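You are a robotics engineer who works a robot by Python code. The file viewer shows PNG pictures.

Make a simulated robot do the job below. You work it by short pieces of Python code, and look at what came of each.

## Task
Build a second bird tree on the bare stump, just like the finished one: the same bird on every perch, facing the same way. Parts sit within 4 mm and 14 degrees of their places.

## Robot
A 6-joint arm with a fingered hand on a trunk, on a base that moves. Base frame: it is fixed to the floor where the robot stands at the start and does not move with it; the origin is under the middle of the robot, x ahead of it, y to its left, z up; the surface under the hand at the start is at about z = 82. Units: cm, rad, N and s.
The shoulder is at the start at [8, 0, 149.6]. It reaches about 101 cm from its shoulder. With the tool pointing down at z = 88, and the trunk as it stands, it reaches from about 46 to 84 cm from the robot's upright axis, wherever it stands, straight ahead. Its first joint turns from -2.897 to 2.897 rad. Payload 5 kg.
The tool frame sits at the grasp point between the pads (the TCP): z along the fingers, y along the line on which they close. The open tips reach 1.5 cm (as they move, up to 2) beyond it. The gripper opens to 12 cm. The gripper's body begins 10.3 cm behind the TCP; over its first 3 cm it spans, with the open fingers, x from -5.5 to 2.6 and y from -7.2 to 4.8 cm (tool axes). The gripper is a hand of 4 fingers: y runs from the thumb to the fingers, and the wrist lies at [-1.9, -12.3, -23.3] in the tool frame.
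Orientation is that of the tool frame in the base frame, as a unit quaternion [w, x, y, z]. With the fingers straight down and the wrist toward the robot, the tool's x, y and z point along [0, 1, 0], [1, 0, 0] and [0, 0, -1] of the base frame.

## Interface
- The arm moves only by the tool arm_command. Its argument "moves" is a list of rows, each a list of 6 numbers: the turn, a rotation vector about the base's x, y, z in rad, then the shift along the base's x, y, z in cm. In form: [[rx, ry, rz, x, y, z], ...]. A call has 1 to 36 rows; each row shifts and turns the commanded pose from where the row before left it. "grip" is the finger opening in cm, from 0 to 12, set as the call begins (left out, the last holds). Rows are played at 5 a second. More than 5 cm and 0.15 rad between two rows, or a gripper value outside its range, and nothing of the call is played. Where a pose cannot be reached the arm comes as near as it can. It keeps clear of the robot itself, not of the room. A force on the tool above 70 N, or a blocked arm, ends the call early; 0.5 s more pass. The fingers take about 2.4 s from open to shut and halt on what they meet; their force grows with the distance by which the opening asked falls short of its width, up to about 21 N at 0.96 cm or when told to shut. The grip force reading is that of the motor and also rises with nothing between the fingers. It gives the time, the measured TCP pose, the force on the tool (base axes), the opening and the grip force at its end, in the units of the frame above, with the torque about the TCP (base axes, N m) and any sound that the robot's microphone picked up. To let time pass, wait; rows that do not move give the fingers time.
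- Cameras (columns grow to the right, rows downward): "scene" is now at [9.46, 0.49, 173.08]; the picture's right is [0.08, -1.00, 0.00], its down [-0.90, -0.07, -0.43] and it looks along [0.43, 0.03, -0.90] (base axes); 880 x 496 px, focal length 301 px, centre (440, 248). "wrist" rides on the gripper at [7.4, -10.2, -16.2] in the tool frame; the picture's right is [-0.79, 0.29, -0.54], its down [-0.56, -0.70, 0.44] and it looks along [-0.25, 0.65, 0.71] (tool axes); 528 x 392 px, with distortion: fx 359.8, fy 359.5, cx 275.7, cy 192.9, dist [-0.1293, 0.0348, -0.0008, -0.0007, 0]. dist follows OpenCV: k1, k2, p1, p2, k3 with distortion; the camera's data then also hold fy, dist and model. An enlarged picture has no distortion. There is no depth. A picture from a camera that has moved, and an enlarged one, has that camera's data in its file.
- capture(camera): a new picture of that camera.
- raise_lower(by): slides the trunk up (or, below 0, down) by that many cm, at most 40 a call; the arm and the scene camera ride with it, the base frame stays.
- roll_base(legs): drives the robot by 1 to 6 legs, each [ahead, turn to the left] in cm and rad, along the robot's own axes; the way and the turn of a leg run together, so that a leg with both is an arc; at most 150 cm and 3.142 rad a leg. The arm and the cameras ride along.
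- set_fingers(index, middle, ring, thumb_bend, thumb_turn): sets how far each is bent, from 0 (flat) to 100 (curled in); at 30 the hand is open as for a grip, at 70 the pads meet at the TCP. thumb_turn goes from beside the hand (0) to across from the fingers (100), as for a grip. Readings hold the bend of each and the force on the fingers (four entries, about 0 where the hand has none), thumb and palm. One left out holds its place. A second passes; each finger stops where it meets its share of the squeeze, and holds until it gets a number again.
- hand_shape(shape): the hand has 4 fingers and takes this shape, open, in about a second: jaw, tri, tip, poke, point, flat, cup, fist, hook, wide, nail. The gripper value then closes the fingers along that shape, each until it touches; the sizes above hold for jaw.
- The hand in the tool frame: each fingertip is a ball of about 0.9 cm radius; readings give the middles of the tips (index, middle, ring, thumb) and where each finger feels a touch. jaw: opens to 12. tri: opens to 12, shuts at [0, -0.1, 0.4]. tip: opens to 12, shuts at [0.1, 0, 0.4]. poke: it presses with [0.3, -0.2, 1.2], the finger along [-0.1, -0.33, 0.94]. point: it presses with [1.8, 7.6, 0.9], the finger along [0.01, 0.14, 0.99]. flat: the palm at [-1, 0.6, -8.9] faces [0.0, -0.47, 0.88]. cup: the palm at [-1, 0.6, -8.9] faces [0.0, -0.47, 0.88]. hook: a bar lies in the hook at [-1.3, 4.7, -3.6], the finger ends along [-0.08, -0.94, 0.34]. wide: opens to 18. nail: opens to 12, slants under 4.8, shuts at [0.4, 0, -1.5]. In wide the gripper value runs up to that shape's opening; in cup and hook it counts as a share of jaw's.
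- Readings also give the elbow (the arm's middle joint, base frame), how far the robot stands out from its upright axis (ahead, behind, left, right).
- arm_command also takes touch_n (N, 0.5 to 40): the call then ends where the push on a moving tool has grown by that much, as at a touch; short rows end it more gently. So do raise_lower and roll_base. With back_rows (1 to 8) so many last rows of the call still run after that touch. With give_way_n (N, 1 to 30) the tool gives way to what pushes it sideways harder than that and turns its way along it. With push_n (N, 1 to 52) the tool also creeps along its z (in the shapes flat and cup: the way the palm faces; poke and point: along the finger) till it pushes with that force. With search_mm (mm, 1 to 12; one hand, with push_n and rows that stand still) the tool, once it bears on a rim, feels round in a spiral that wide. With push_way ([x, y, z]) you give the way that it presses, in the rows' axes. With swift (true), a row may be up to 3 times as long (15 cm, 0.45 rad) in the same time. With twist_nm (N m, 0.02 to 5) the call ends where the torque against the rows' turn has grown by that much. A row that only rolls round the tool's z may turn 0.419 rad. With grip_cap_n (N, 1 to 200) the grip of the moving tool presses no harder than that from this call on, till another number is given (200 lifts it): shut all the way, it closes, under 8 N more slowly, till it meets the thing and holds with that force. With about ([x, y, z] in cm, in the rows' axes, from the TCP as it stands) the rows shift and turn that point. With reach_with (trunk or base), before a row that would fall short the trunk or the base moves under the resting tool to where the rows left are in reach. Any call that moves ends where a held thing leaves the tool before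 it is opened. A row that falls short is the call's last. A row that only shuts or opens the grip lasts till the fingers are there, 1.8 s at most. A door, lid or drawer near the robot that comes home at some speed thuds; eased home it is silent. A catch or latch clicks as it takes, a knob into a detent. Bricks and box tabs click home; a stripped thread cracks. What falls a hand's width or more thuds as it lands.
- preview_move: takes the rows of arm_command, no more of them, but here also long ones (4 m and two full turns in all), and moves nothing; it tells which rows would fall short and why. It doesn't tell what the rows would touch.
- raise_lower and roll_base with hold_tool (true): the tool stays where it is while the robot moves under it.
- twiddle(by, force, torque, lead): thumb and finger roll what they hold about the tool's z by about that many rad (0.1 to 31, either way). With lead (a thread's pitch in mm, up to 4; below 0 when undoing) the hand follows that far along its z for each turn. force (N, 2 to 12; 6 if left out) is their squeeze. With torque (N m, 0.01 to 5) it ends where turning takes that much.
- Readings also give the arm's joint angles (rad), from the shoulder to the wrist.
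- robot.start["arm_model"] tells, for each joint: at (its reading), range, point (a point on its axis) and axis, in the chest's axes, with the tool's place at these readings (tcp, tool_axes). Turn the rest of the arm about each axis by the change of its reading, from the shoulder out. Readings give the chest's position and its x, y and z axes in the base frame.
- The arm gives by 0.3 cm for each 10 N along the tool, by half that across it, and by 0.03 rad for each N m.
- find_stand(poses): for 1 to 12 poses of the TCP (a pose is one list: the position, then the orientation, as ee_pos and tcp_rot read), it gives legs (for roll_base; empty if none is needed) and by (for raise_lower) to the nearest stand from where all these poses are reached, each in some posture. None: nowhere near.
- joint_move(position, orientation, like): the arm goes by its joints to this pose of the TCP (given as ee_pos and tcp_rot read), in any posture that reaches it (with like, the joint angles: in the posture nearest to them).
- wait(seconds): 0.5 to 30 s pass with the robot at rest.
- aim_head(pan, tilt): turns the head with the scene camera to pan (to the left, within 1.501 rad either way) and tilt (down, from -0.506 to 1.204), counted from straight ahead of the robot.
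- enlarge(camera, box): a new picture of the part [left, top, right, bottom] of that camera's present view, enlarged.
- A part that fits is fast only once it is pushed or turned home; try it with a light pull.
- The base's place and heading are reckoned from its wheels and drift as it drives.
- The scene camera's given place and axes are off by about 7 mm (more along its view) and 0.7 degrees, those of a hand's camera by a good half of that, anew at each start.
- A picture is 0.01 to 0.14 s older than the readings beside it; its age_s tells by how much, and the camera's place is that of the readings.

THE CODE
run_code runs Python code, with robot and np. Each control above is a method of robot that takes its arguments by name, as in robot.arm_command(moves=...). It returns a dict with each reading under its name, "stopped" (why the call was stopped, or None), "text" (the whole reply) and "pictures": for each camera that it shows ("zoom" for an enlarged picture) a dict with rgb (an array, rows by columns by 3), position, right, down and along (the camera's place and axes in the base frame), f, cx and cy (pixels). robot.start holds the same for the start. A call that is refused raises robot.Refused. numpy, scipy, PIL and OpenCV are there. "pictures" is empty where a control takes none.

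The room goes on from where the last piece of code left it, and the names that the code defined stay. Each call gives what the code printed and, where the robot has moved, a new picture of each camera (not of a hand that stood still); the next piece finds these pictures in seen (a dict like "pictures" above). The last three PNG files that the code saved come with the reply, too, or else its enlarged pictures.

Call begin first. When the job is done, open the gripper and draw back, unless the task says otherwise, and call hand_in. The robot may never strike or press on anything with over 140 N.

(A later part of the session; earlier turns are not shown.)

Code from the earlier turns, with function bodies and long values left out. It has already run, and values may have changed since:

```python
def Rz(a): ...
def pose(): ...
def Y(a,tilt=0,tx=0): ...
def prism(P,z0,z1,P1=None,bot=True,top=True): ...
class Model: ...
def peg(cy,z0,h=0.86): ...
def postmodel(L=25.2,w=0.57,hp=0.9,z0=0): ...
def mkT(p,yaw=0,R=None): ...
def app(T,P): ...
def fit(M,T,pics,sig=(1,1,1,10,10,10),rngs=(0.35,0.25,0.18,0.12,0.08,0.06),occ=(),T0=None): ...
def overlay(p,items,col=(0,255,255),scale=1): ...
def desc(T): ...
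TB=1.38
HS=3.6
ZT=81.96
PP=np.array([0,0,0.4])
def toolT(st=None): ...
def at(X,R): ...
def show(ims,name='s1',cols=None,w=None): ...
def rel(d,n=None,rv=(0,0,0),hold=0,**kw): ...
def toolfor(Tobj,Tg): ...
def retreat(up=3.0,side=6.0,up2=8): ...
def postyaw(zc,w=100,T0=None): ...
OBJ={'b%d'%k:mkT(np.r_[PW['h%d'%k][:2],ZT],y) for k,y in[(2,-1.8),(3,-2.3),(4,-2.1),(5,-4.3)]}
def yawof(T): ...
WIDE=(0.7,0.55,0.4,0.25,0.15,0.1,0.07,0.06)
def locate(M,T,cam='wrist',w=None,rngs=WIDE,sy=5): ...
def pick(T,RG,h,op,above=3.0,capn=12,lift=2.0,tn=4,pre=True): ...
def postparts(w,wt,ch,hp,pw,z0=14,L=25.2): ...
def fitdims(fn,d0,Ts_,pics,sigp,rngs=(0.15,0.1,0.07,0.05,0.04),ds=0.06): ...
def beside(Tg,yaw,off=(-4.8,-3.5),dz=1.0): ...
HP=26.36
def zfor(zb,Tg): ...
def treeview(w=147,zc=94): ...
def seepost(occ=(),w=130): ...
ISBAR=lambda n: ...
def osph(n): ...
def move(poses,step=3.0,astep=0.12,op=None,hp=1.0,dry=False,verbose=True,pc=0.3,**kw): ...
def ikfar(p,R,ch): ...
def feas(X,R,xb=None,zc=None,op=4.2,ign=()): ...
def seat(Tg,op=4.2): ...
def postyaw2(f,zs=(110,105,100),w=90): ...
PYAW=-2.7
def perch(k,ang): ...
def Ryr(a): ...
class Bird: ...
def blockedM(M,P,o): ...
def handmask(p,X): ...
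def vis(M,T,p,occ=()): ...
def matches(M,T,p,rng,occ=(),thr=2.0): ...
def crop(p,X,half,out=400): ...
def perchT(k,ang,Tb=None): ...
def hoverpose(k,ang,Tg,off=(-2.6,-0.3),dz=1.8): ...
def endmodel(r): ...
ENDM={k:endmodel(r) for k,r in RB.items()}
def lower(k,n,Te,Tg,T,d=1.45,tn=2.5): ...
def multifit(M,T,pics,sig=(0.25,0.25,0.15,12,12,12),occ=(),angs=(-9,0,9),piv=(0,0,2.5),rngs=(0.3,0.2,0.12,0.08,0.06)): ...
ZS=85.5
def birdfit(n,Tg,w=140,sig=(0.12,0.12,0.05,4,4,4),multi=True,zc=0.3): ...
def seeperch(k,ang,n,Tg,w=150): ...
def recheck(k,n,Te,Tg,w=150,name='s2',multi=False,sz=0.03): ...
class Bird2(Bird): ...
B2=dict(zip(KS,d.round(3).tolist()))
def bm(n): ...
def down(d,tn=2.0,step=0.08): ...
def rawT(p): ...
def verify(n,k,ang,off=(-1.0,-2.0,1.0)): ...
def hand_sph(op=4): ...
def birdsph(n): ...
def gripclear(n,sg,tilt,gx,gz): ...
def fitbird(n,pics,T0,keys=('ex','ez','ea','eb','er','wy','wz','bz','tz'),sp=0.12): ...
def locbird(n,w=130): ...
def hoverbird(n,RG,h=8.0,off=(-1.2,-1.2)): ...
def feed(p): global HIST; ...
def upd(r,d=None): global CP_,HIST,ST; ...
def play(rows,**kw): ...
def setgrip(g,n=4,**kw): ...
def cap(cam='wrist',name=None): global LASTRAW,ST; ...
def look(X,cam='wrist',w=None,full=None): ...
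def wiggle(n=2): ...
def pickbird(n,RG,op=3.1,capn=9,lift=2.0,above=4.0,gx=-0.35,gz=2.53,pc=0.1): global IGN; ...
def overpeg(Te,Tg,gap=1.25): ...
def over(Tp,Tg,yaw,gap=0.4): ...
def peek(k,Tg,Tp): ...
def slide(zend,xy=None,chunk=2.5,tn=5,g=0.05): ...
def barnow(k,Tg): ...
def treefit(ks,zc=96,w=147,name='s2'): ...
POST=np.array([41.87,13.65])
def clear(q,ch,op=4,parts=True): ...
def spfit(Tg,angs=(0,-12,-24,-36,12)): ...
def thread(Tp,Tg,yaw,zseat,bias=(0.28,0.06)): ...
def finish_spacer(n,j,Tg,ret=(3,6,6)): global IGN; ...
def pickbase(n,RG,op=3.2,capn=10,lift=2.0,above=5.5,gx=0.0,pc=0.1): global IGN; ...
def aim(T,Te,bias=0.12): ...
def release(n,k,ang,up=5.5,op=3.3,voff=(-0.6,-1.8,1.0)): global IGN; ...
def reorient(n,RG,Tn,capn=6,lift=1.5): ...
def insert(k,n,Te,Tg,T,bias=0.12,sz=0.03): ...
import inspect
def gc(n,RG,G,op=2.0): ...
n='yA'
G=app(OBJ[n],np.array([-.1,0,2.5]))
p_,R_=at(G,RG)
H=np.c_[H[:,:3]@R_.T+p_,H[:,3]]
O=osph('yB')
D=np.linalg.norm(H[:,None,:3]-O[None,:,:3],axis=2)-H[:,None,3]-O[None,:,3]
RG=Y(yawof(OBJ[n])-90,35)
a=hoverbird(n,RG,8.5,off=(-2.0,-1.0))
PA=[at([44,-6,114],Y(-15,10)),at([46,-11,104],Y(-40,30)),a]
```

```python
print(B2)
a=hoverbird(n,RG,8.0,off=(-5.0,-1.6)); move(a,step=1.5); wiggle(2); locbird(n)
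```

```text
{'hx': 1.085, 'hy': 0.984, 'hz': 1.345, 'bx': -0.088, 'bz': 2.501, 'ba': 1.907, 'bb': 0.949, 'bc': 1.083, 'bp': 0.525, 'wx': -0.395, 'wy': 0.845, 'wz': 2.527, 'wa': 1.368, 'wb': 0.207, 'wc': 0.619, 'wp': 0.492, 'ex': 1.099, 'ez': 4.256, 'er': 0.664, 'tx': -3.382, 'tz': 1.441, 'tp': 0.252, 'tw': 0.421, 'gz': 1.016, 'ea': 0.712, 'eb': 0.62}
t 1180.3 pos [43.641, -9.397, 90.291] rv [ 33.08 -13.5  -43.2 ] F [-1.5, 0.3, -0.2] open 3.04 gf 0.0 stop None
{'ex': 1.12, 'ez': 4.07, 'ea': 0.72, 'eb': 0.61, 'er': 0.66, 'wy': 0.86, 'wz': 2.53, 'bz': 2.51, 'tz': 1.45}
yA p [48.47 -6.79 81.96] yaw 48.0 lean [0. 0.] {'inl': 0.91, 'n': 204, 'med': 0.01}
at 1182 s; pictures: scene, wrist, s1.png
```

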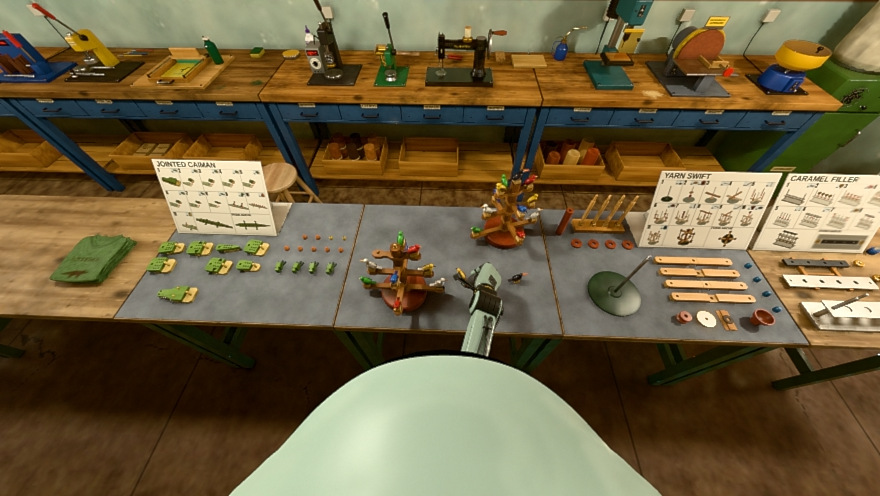

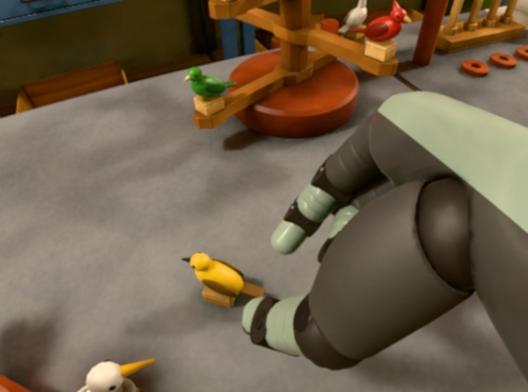

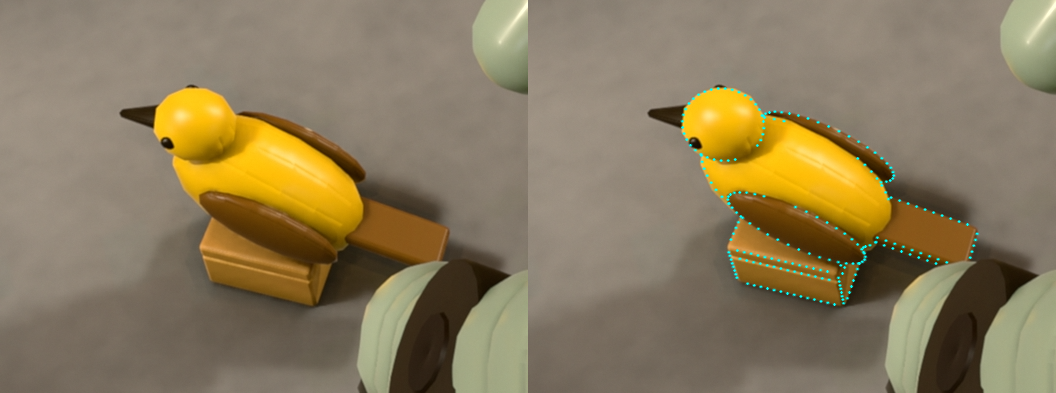

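```python
RG=Y(yawof(OBJ[n])-90,35)
Tg=pickbird(n,RG,gx=-0.13,gz=2.45,capn=6,lift=1.5); cap()
Tg,T,z=birdfit(n,Tg,sig=(0.2,0.2,0.05,6,6,6)); show([z['rgb'],overlay(z,[(bm(n),T)])],'s1')
```

```text
t 1187.2 pos [48.223, -7.078, 84.771] rv [ 33.42 -12.8  -40.74] F [-0.2, 1.0, 1.1] open 3.04 gf 0.0 stop None
   err [-0.   -0.02  0.03]
t 1189.8 pos [48.217, -7.091, 84.793] rv [ 33.39 -12.79 -40.73] F [0.2, -0.8, 0.3] open 1.76 gf 6.1 stop None
  tips [[0.18, 1.76, 0.42], [-0.01, -1.67, 0.27]] ff [5.2, 0.0, 0.1, 0.0, 5.2, 0.1] {'touch': [[0.15, 1.09, 0.2], None, None, [-0.14, -0.95, 0.11]]}
t 1190.7 pos [48.243, -7.074, 86.291] rv [ 33.22 -12.87 -40.7 ] F [0.2, 0.5, 0.1] open 1.76 gf 6.2 stop None
  tips [[0.18, 1.76, 0.42], [-0.01, -1.67, 0.27]] ff [5.1, 0.1, 0.0, 0.0, 5.1, 0.1] {'touch': [[0.1, 1.12, 0.2], None, None, [-0.1, -0.95, 0.1]]}
held p [48.51 -6.88 83.46] yaw 48.8 lean [ 1.2 -1.1] {'inl': 0.91, 'n': 97, 'med': 0.011} Tg [-1.35  0.07  2.5 ]
at 1191 s; pictures: scene, wrist, s1.png
```

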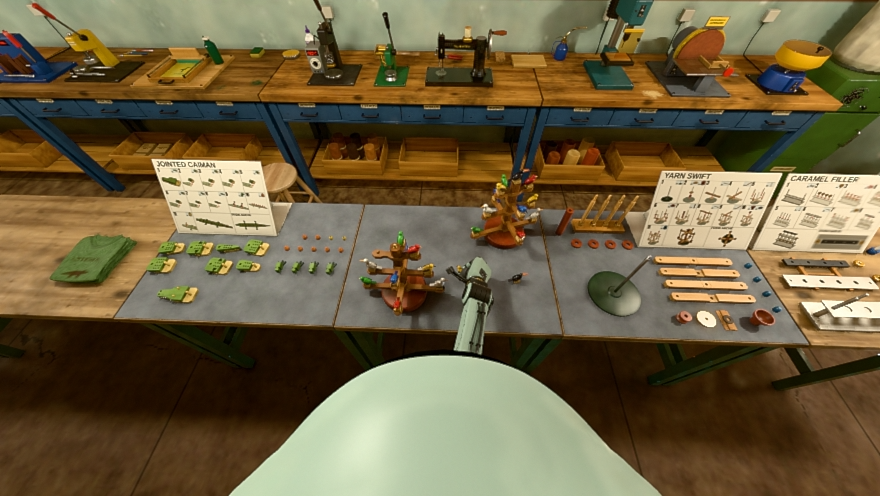

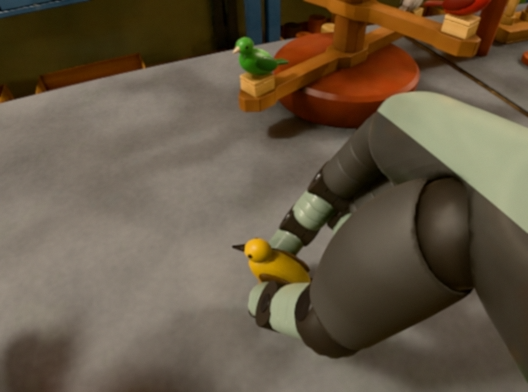

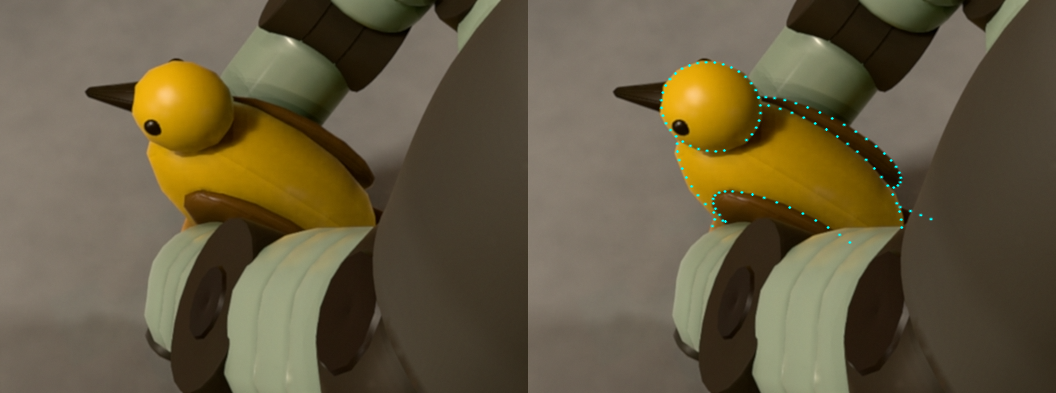

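```python
Tn=mkT([38,-17,ZT],50); tp=toolfor(Tn,Tg); move((tp[0]+[0,0,1.5],tp[1]),step=2.0); rel([0,0,0],1); cap()
Tg,T,z=birdfit(n,Tg,sig=(0.2,0.2,0.08,6,6,6))
tp=toolfor(Tn,Tg); move((tp[0]+[0,0,0.5],tp[1]),step=0.7,verbose=False); r=down(0.8,tn=1.8,step=0.12); T=toolT()@Tg; print(desc(T))
assert abs(T[2,3]-ZT)<0.35
OBJ[n]=mkT(np.r_[T[:2,3],ZT],yawof(T)); setgrip(3.4,6); p,R=pose(); move((p+[0,0,6],R),step=0.8,pc=-1,verbose=False)
RG=Y(yawof(OBJ[n])-90,-3); IGN=set(); move(hoverbird(n,RG,8.5),step=1.5); wiggle(1); locbird(n)
print(feas(OBJ[n][:3,3]+[0,0,1.05],RG,op=3.2,ign=(n,)))
```

```text
t 1192.8 pos [37.63, -17.11, 86.34] rv [ 33.08 -13.94 -38.7 ] F [0.0, -0.4, 0.1] open 1.76 gf 6.2 stop None
held p [ 37.93 -16.9   83.49] yaw 50.8 lean [-0.  -0.2] {'inl': 0.93, 'n': 99, 'med': 0.011} Tg [-1.35  0.05  2.47]
t 1196.2 pos [37.721, -17.122, 84.476] rv [ 32.94 -14.12 -39.49] F [0.0, 0.2, -1.2] open 1.71 gf 3.9 stop None
  went 0.76 [ 0.18  0.1  -0.21]
p [ 38.02 -16.98  81.68] yaw 50.0 lean [ 0.1 -0.2]
t 1202.3 pos [36.365, -17.108, 90.869] rv [ -3.06   0.91 -40.04] F [0.0, 0.1, -0.2] open 3.49 gf 0.0 stop None
{'ex': 1.1, 'ez': 4.04, 'ea': 0.7, 'eb': 0.62, 'er': 0.67, 'wy': 0.84, 'wz': 2.52, 'bz': 2.5, 'tz': 1.44}
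yA p [ 37.69 -17.51  81.96] yaw 55.8 lean [-0.  0.] {'inl': 0.9, 'n': 232, 'med': 0.014}
mg 1.13 j2 0.10
at 1203 s; pictures: scene, wrist, s1.png
```

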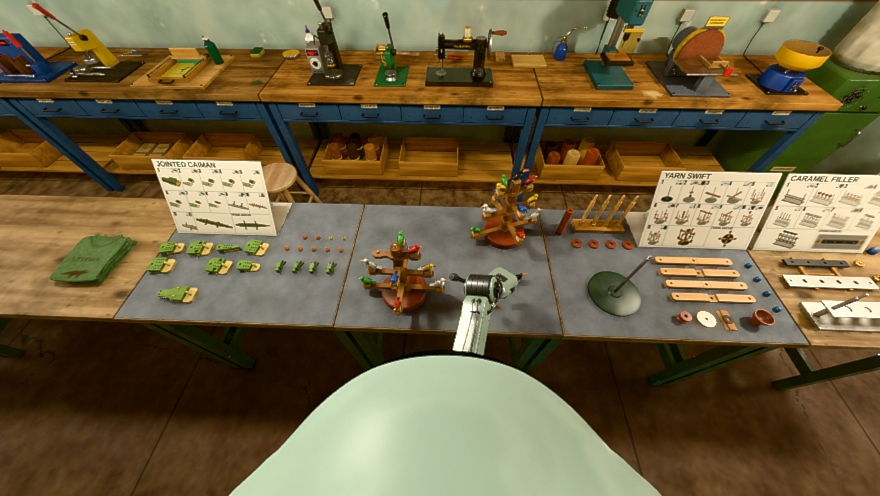

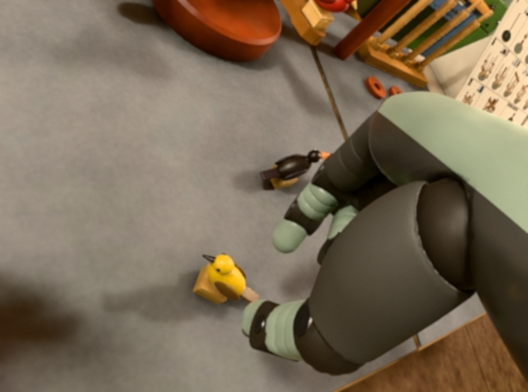

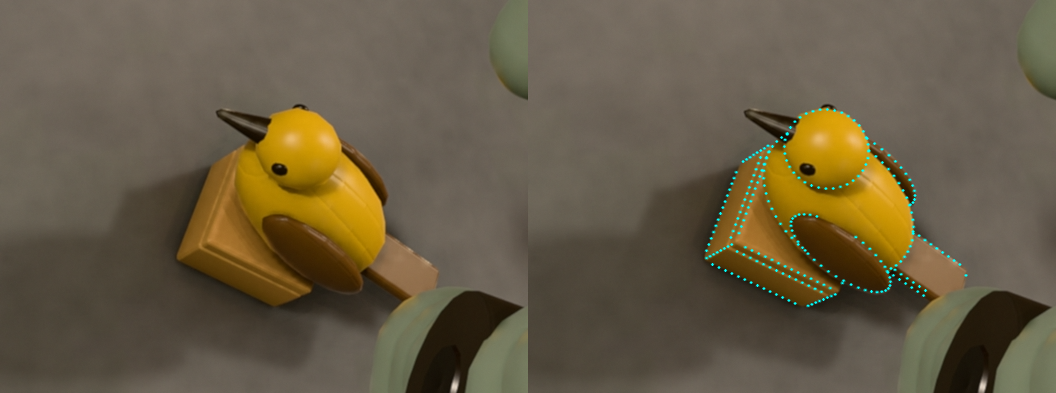

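```python
RG=Y(yawof(OBJ[n])-90,-3)
Tg=pickbase(n,RG); cap()
Tg,T,z=birdfit(n,Tg,sig=(0.2,0.2,0.05,6,6,6)); show([z['rgb'],overlay(z,[(bm(n),T)])],'s1')
k,ang=5,90
hp_=hoverpose(k,ang,Tg,off=(-0.2,-2.4),dz=1.7); p,R=pose()
PA=[(p+[0,0,10],R),at([39,-14,117],Y(-15,-3)),(np.r_[hp_[0][:2]+[0,1.5],117.5],hp_[1]),(hp_[0]+[0,1.5,2],hp_[1]),hp_]
move(PA,dry=True,hp=0.8); print(hp_[0], feas(hp_[0]+hp_[1]@PP,hp_[1],op=2))
```

```text
t 1210.3 pos [37.728, -17.511, 83.572] rv [ -2.87   0.91 -33.88] F [0.2, 0.0, 1.6] open 3.21 gf 0.1 stop stopped in row 7: the force on the tool changed by as much as was asked; the commanded pose now lies on the row's line, as far along as the tool got
   err [ 0.02 -0.02  0.16]
t 1212.4 pos [37.671, -17.563, 83.625] rv [ -2.98   0.82 -33.93] F [0.6, 0.4, 1.9] open 1.53 gf 10.3 stop None
  tips [[0.12, 1.68, 0.45], [-0.01, -1.68, 0.3]] ff [10.4, 0.0, 0.0, 0.0, 8.6, 0.0] {'touch': [[0.18, 1.2, 0.69], None, None, [0.03, -0.87, 0.35]]}
t 1213.6 pos [37.647, -17.549, 85.577] rv [ -3.04   0.9  -33.79] F [-0.8, -0.2, 0.4] open 1.47 gf 10.3 stop None
  tips [[0.12, 1.68, 0.45], [-0.01, -1.68, 0.3]] ff [9.0, 0.1, 0.1, 0.0, 9.0, 0.1] {'touch': [[0.21, 1.13, 0.53], None, None, [0.0, -0.95, 0.51]]}
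held p [ 37.63 -17.41  83.89] yaw 58.0 lean [ 1.8 -1. ] {'inl': 0.87, 'n': 142, 'med': 0.011} Tg [ 0.2  -0.08  1.66]
PLAN True {'hand_post': 1.9, '@b5': 1.2, '@sC': 2.6} 0.0 [-0.46  0.23  0.    1.95 -0.37 -1.59  0.41] every row is in reach
[ 39.73  18.97 110.25] mg 0.42 j2 0.23 hand_post 1.9 @b5 1.2 @sC 2.6
at 1214 s; pictures: scene, wrist, s1.png
```

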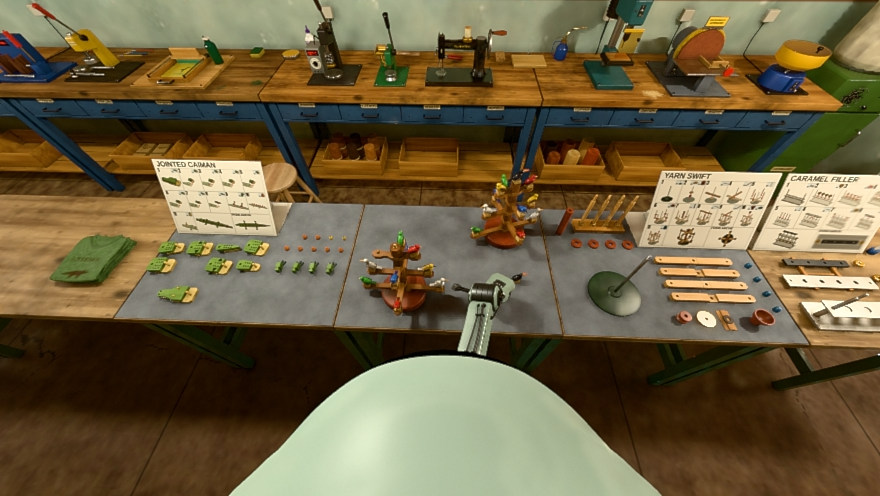

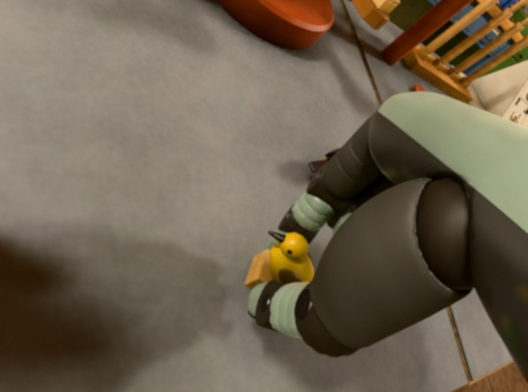

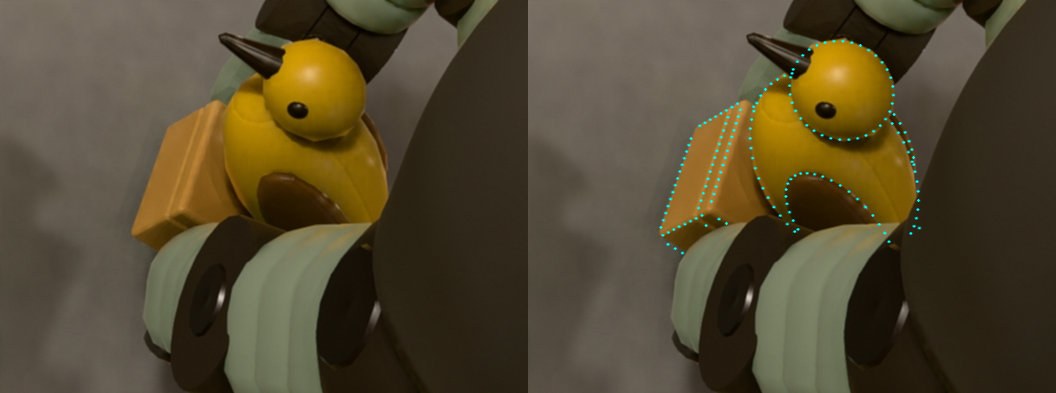

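```python
hp_=hoverpose(k,ang,Tg,off=(0.1,-2.5),dz=1.7); PA[4]=hp_
move(PA[:4],hp=0.8); move(PA[4],step=1,hp=0.8,touch_n=4); wiggle(2)
Tg,Te=seeperch(k,ang,n,Tg)
```

```text
t 1219.3 pos [39.66, 20.64, 112.44] rv [-2.92 -1.62 -4.78] F [0.4, -0.2, 0.0] open 1.48 gf 10.2 stop None
t 1220.6 pos [39.729, 19.148, 110.195] rv [-3.   -2.19 -4.7 ] F [-0.2, 0.9, 0.1] open 1.38 gf 9.8 stop None
held p [ 39.7   19.25 108.46] yaw 87.5 lean [-0.7 -0.3] {'inl': 0.8, 'n': 134, 'med': 0.01} Tg [ 0.2  -0.06  1.66]
perch p [ 42.08  19.34 106.88] yaw 85.1 lean [-0.  0.] {'inl': 0.66, 'n': 109, 'med': 0.021} vs p [ 42.13  19.09 106.88] yaw 87.3 lean [0. 0.]
   free p [ 42.48  19.11 106.29] yaw 85.3 lean [-2.3  0.6] {'inl': 0.81, 'n': 136, 'med': 0.009}
at 1222 s; pictures: scene, wrist, s1.png
```

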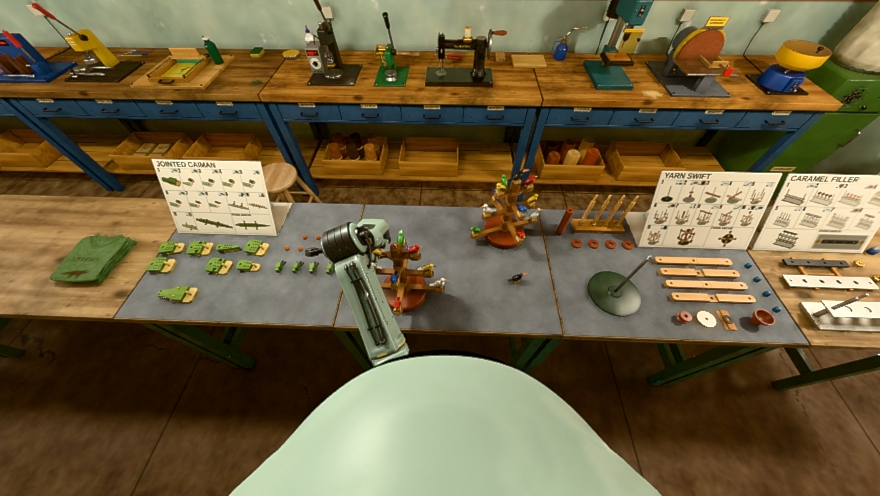

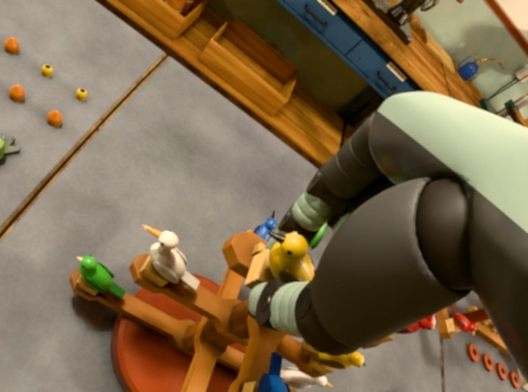

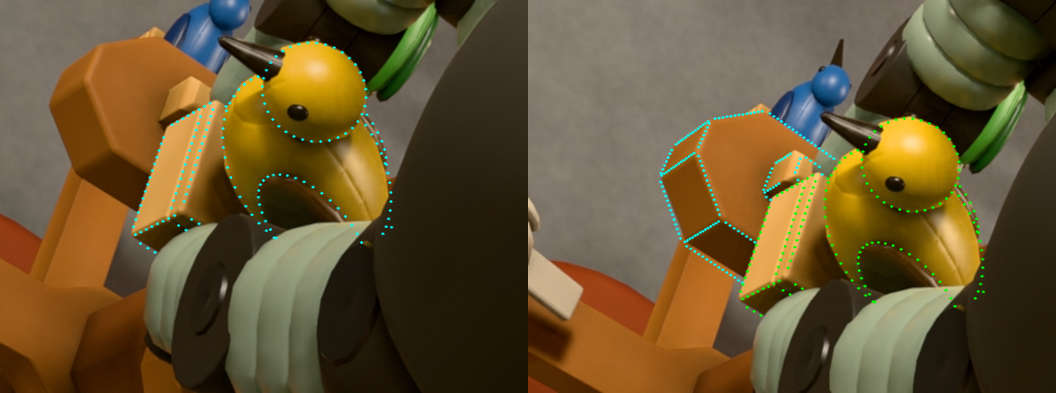

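```python
Tt=Te.copy(); Tt[:3,:3]=Rz(86.2)
tp=overpeg(Tt,Tg,gap=1.3); wiggle(1); Tg,Te,T=recheck(k,n,Te,Tg)
```

```text
held p [ 42.09  19.42 108.17] yaw 85.2 lean [-0.   0.2] {'inl': 0.79, 'n': 129, 'med': 0.011} Tg [ 0.26 -0.07  1.65]
perch p [ 42.18  19.24 106.87] yaw 85.3 lean [-0.  0.] {'inl': 0.83, 'n': 116, 'med': 0.015} | bird-perch [-0.1   0.18  1.3 ]
at 1225 s; pictures: scene, wrist, s2.png
```

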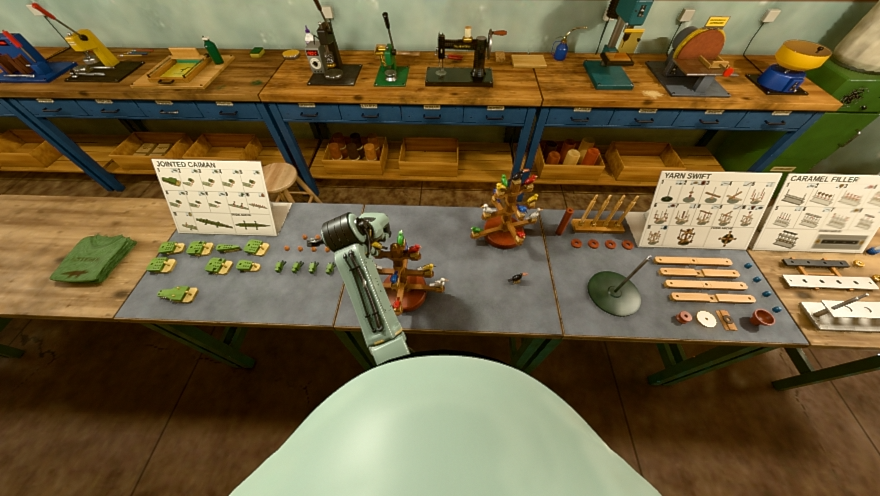

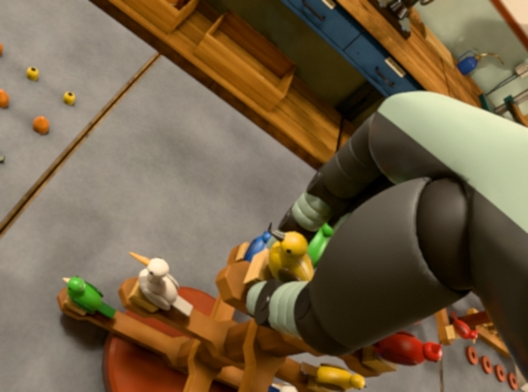

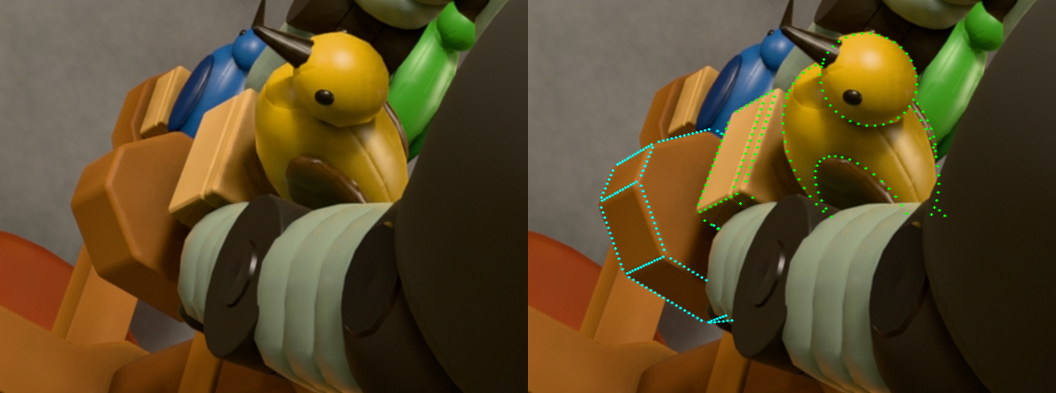

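```python
ok,Tg,Te,T=insert(k,n,Te,Tg,T,bias=0.06); print(ok)
```

```text
shift [ 0.07 -0.14]
t 1228.6 pos [42.15, 19.145, 109.012] rv [-3.57 -1.46 -5.67] F [-0.4, 1.1, 0.4] open 1.52 gf 10.1 stop None
  went 0.83 [-0.13  0.39 -0.17]
held p [ 42.16  19.25 107.35] yaw 87.1 lean [ 0.8 -0.2] {'inl': 0.77, 'n': 129, 'med': 0.011} Tg [ 0.2  -0.06  1.64]
perch p [ 42.22  19.27 106.87] yaw 85.5 lean [ 0. -0.] {'inl': 0.82, 'n': 98, 'med': 0.015} | bird-perch [-0.06 -0.02  0.48]
perch moved 0.05
t 1230.2 pos [42.165, 19.164, 108.675] rv [-3.57 -1.46 -5.67] F [0.7, -0.6, -0.2] open 1.48 gf 9.8 stop None
  went 0.33 [-0.05 -0.12  0.06]
held p [ 42.15  19.34 107.04] yaw 85.3 lean [0.1 0.4] {'inl': 0.78, 'n': 127, 'med': 0.011} Tg [ 0.26 -0.07  1.64]
perch p [ 42.21  19.28 106.87] yaw 85.4 lean [ 0. -0.] {'inl': 0.88, 'n': 99, 'med': 0.012} | bird-perch [-0.05  0.06  0.17]
perch moved 0.05
True
at 1230 s; pictures: scene, wrist, s1.png
```

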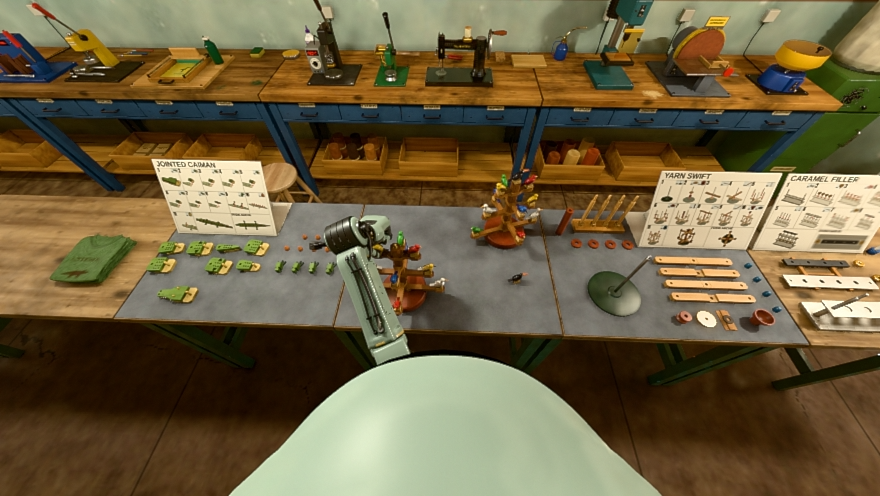

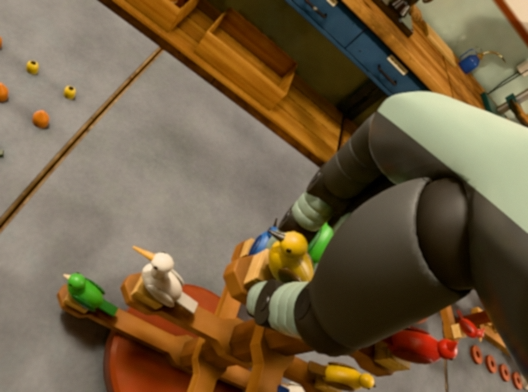

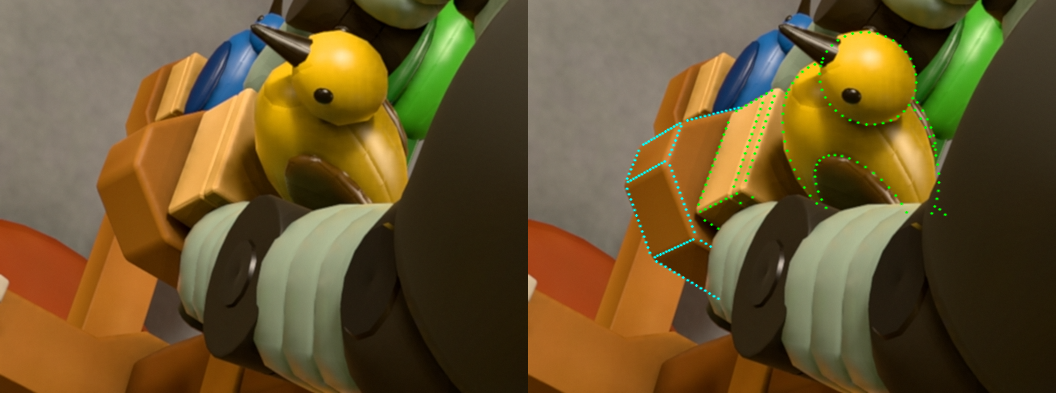

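```python
r=down(0.1,tn=1.8); release(n,k,ang,up=6.0,voff=(0.0,-2.2,0.5))
n='k'; G=app(OBJ[n],np.array([-.1,0,2.5]))
for t in (-10,-5,0):
    RG=Y(yawof(OBJ[n])+90,t); print(t,gc(n,RG,G),feas(G,RG,op=3.1,ign=(n,)),'| hov',feas(hoverbird(n,RG,8.5)[0],RG,op=3.1),'| place',[feas(np.r_[POST,z],Y(PYAW,t),op=3.3) for z in (113.2,115.5,119)])
```

```text
t 1231.2 pos [42.16, 19.17, 108.587] rv [-3.49 -1.54 -5.67] F [-0.7, 0.1, -1.3] open 1.48 gf 10.2 stop None
  went 0.1 [-0.6  -0.17  0.04]
perch p [ 42.26  19.25 106.88] yaw 87.0 lean [ 0. -0.] {'inl': 0.68, 'n': 135, 'med': 0.02}
bird  p [ 42.21  19.28 106.88] yaw 84.3 lean [-0.3  0.1] {'inl': 0.84, 'n': 220, 'med': 0.012} | bird-perch [-0.06  0.03 -0.  ]
-10 curl 0.95 mg 0.76 j2 0.48  | hov mg 1.05 j2 0.42  | place ['mg 0.31 j2 0.31 hand_post 1.3 @sC 2.1', 'mg 0.25 j2 0.34 ', 'mg 0.17 j2 0.40 ']
-5 curl 0.82 mg 0.67 j2 0.54  | hov mg 1.00 j2 0.46  | place ['mg 0.33 j2 0.29 hand_post 1.3 @sC 2.1', 'mg 0.27 j2 0.33 ', 'mg 0.17 j2 0.38 ']
0 curl 0.70 mg 0.52 j2 0.62  | hov mg 0.91 j2 0.51  | place ['mg 0.35 j2 0.28 hand_post 1.3 @sC 2.1', 'mg 0.28 j2 0.31 ', 'mg 0.19 j2 0.37 ']
at 1237 s; pictures: scene, wrist, s2.png
```

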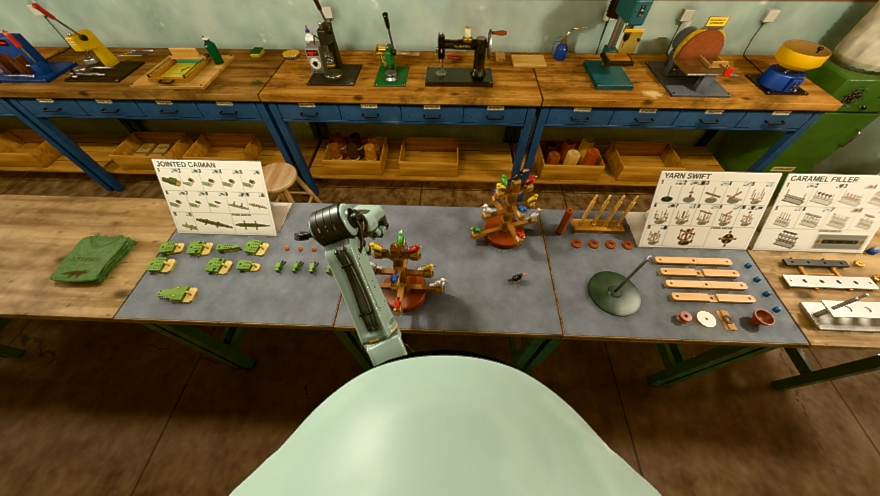

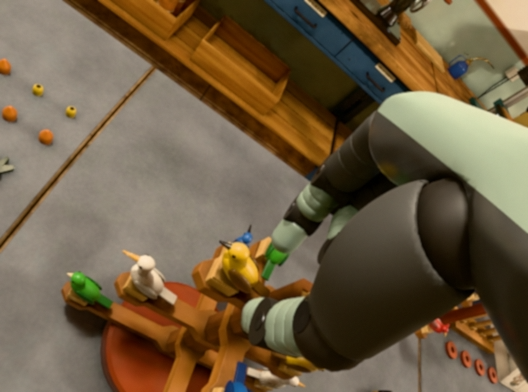

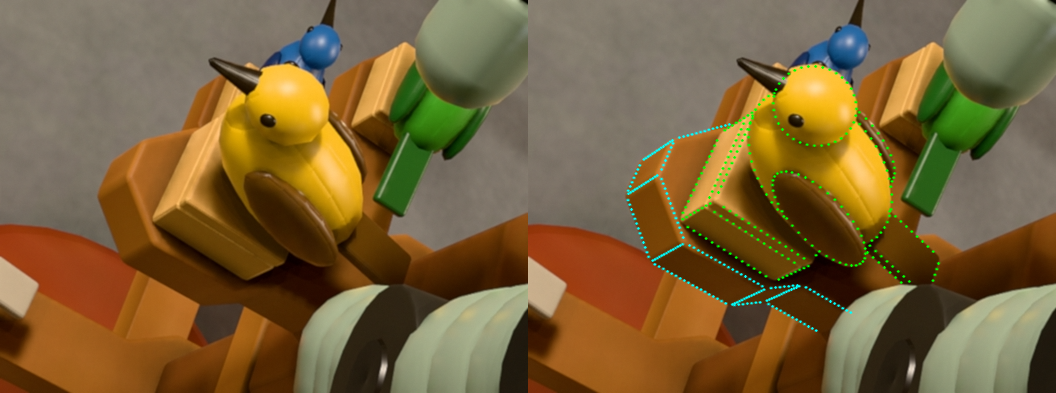

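```python
RG=Y(yawof(OBJ[n])+90,-7); a=hoverbird(n,RG,8.5); p,R=pose()
PA=[(np.r_[p[:2],118],R),at([41,-4,118],Y(0,-5)),at([44,-22,104],RG),a]
move(PA,step=3); setgrip(3.1,3); wiggle(2); locbird(n)
```

```text
t 1242.4 pos [45.68, -28.97, 90.84] rv [-6.74 -0.73  9.66] F [-0.1, -0.4, 0.2] open 3.09 gf 0.0 stop None
{'ex': 1.09, 'ez': 4.34, 'ea': 0.7, 'eb': 0.62, 'er': 0.65, 'wy': 0.85, 'wz': 2.53, 'bz': 2.49, 'tz': 1.46}
k p [ 46.7  -27.47  81.96] yaw -80.6 lean [-0. -0.] {'inl': 0.9, 'n': 216, 'med': 0.009}
at 1245 s; pictures: scene, wrist, s1.png
```

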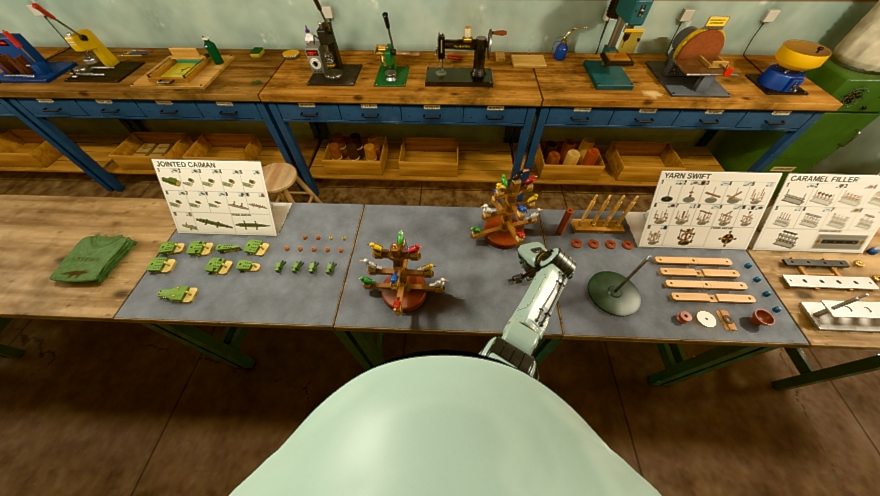

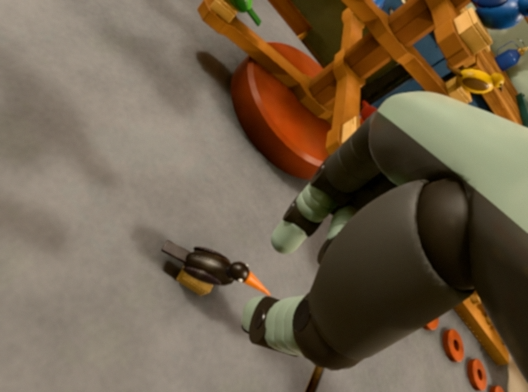

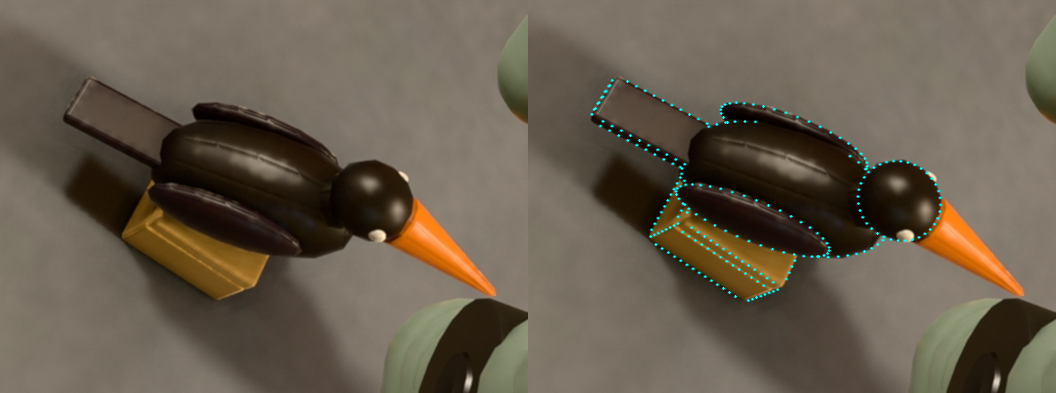

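```python
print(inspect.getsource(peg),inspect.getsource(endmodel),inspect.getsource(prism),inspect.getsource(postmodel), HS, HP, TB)
RG=Y(yawof(OBJ[n])+90,-8)
Tg=pickbird(n,RG,gx=-0.1,gz=2.5,capn=6); cap()
Tg,T,z=birdfit(n,Tg,sig=(0.2,0.2,0.05,6,6,6)); show([z['rgb'],overlay(z,[(bm(n),T)])],'s1')
```

```text
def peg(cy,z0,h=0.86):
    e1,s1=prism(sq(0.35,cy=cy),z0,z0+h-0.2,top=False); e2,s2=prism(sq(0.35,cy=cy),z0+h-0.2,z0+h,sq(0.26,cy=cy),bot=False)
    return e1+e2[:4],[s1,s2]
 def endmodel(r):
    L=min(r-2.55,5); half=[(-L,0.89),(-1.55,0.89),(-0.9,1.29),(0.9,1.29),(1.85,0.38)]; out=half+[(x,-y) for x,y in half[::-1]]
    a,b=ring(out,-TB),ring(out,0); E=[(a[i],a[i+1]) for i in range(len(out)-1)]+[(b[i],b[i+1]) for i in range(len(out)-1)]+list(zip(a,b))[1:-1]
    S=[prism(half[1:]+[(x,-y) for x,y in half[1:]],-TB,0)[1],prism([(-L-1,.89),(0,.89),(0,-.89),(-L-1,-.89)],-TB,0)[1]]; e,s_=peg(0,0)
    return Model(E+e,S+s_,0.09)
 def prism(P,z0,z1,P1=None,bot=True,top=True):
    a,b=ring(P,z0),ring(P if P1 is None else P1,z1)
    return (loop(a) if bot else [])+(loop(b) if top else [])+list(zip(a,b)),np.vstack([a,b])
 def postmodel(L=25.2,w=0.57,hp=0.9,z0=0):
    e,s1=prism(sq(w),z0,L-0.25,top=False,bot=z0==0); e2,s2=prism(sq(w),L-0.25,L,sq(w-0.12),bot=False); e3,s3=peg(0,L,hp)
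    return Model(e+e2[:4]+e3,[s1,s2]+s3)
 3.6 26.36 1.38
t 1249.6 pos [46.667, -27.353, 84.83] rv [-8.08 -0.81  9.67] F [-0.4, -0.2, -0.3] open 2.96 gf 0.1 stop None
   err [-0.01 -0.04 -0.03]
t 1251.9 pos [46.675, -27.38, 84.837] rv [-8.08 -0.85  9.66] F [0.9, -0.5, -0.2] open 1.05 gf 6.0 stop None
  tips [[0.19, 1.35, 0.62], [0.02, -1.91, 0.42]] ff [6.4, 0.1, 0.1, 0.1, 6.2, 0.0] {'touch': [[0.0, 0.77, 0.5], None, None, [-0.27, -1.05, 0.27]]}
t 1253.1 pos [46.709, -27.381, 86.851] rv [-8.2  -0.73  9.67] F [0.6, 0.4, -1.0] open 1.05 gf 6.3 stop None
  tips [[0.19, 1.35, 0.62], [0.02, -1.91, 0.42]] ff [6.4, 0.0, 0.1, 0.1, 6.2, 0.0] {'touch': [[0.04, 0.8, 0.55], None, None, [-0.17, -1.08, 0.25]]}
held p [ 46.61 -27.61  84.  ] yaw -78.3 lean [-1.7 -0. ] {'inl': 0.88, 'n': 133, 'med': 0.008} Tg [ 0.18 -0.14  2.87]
at 1253 s; pictures: scene, wrist, s1.png
```

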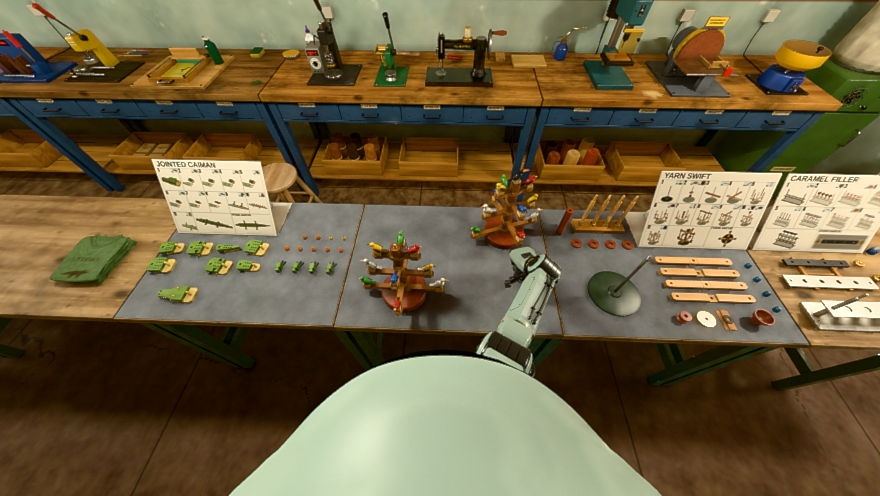

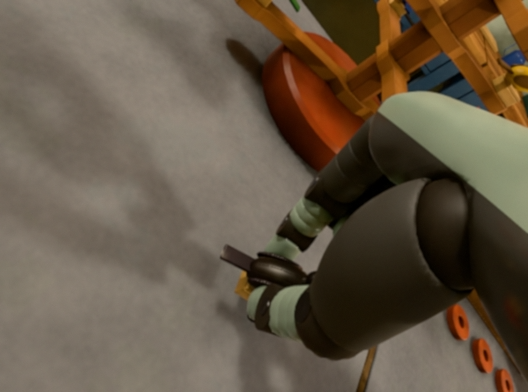

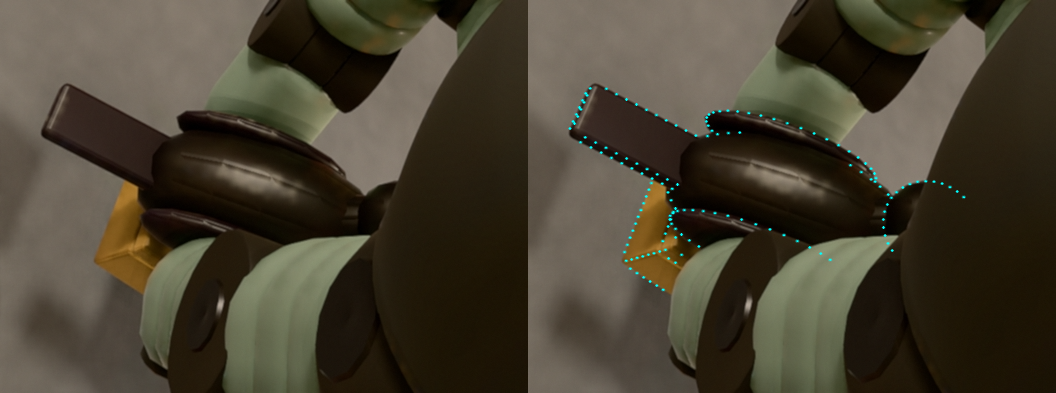

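```python
ZSEAT=ZS+25.2
o_=[(1.49,0.75),(0.75,1.49),(-0.75,1.49),(-1.49,0.75),(-1.49,-0.75),(-0.75,-1.49),(0.75,-1.49),(1.49,-0.75)]
E_,S_=prism(o_,-3.82,-0.22,bot=False); TOPS=Model(E_,[S_],0.09); e_,s_=peg(0,0,0.86); TOPP=Model(e_,s_,0.04)
ENDM[6]=Model(E_+e_,[S_]+s_,0.09)
_perchT=globals().get('_perchT',perchT)
def perchT(k,ang,Tb=None): return mkT(np.r_[POST,ZSEAT],PYAW+ang) if k==6 else _perchT(k,ang,Tb)
k,ang=6,-90
hp_=hoverpose(k,ang,Tg,off=(-3,-1),dz=2.3); p,R=pose()
PA=[(p+[-2,1,10],R),at([41,-8,117],Y(0,-8)),(np.r_[hp_[0][:2],117.3],hp_[1]),hp_]
move(PA,step=2.8); wiggle(2); Tg,Te=seeperch(k,ang,n,Tg)
z=look(np.r_[POST,111],w=80)
Ts_,inf=fit(TOPS,Te,[z],sig=(0.3,0.3,0.02,0.01,0.01,4),rngs=WIDE[3:],occ=[(TOPP,Te),(bm(n),toolT()@Tg)]); print('spacer',desc(Ts_),inf)
Tk,inf=fit(TOPP,Te,[z],sig=(0.3,0.3,0.02,0.01,0.01,1),rngs=WIDE[4:]); print('peg',desc(Tk),inf)
show([z['rgb'],overlay(z,[(TOPS,Ts_),(TOPP,Tk)])],'s2')
```

```text
t 1258.1 pos [40.91, 11.22, 115.75] rv [-7.7   2.19 -4.54] F [-0.7, -0.4, -0.3] open 1.04 gf 5.7 stop None
held p [ 40.55  10.9  112.93] yaw -94.0 lean [ 0.9 -0.1] {'inl': 0.88, 'n': 140, 'med': 0.01} Tg [ 0.19 -0.16  2.87]
perch p [ 41.79  13.83 110.68] yaw -92.0 lean [0. 0.] {'inl': 0.78, 'n': 258, 'med': 0.019} vs p [ 41.87  13.65 110.7 ] yaw -92.7 lean [ 0. -0.]
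   free p [ 41.89  13.75 110.47] yaw -92.0 lean [0.6 0.1] {'inl': 0.8, 'n': 265, 'med': 0.011}
spacer p [ 41.79  13.82 110.68] yaw -91.4 lean [0. 0.] {'inl': 0.88, 'n': 171, 'med': 0.015}
peg p [ 41.81  13.83 110.68] yaw -92.0 lean [0. 0.] {'inl': 0.7, 'n': 76, 'med': 0.003}
at 1260 s; pictures: scene, wrist, s1.png, s2.png
```

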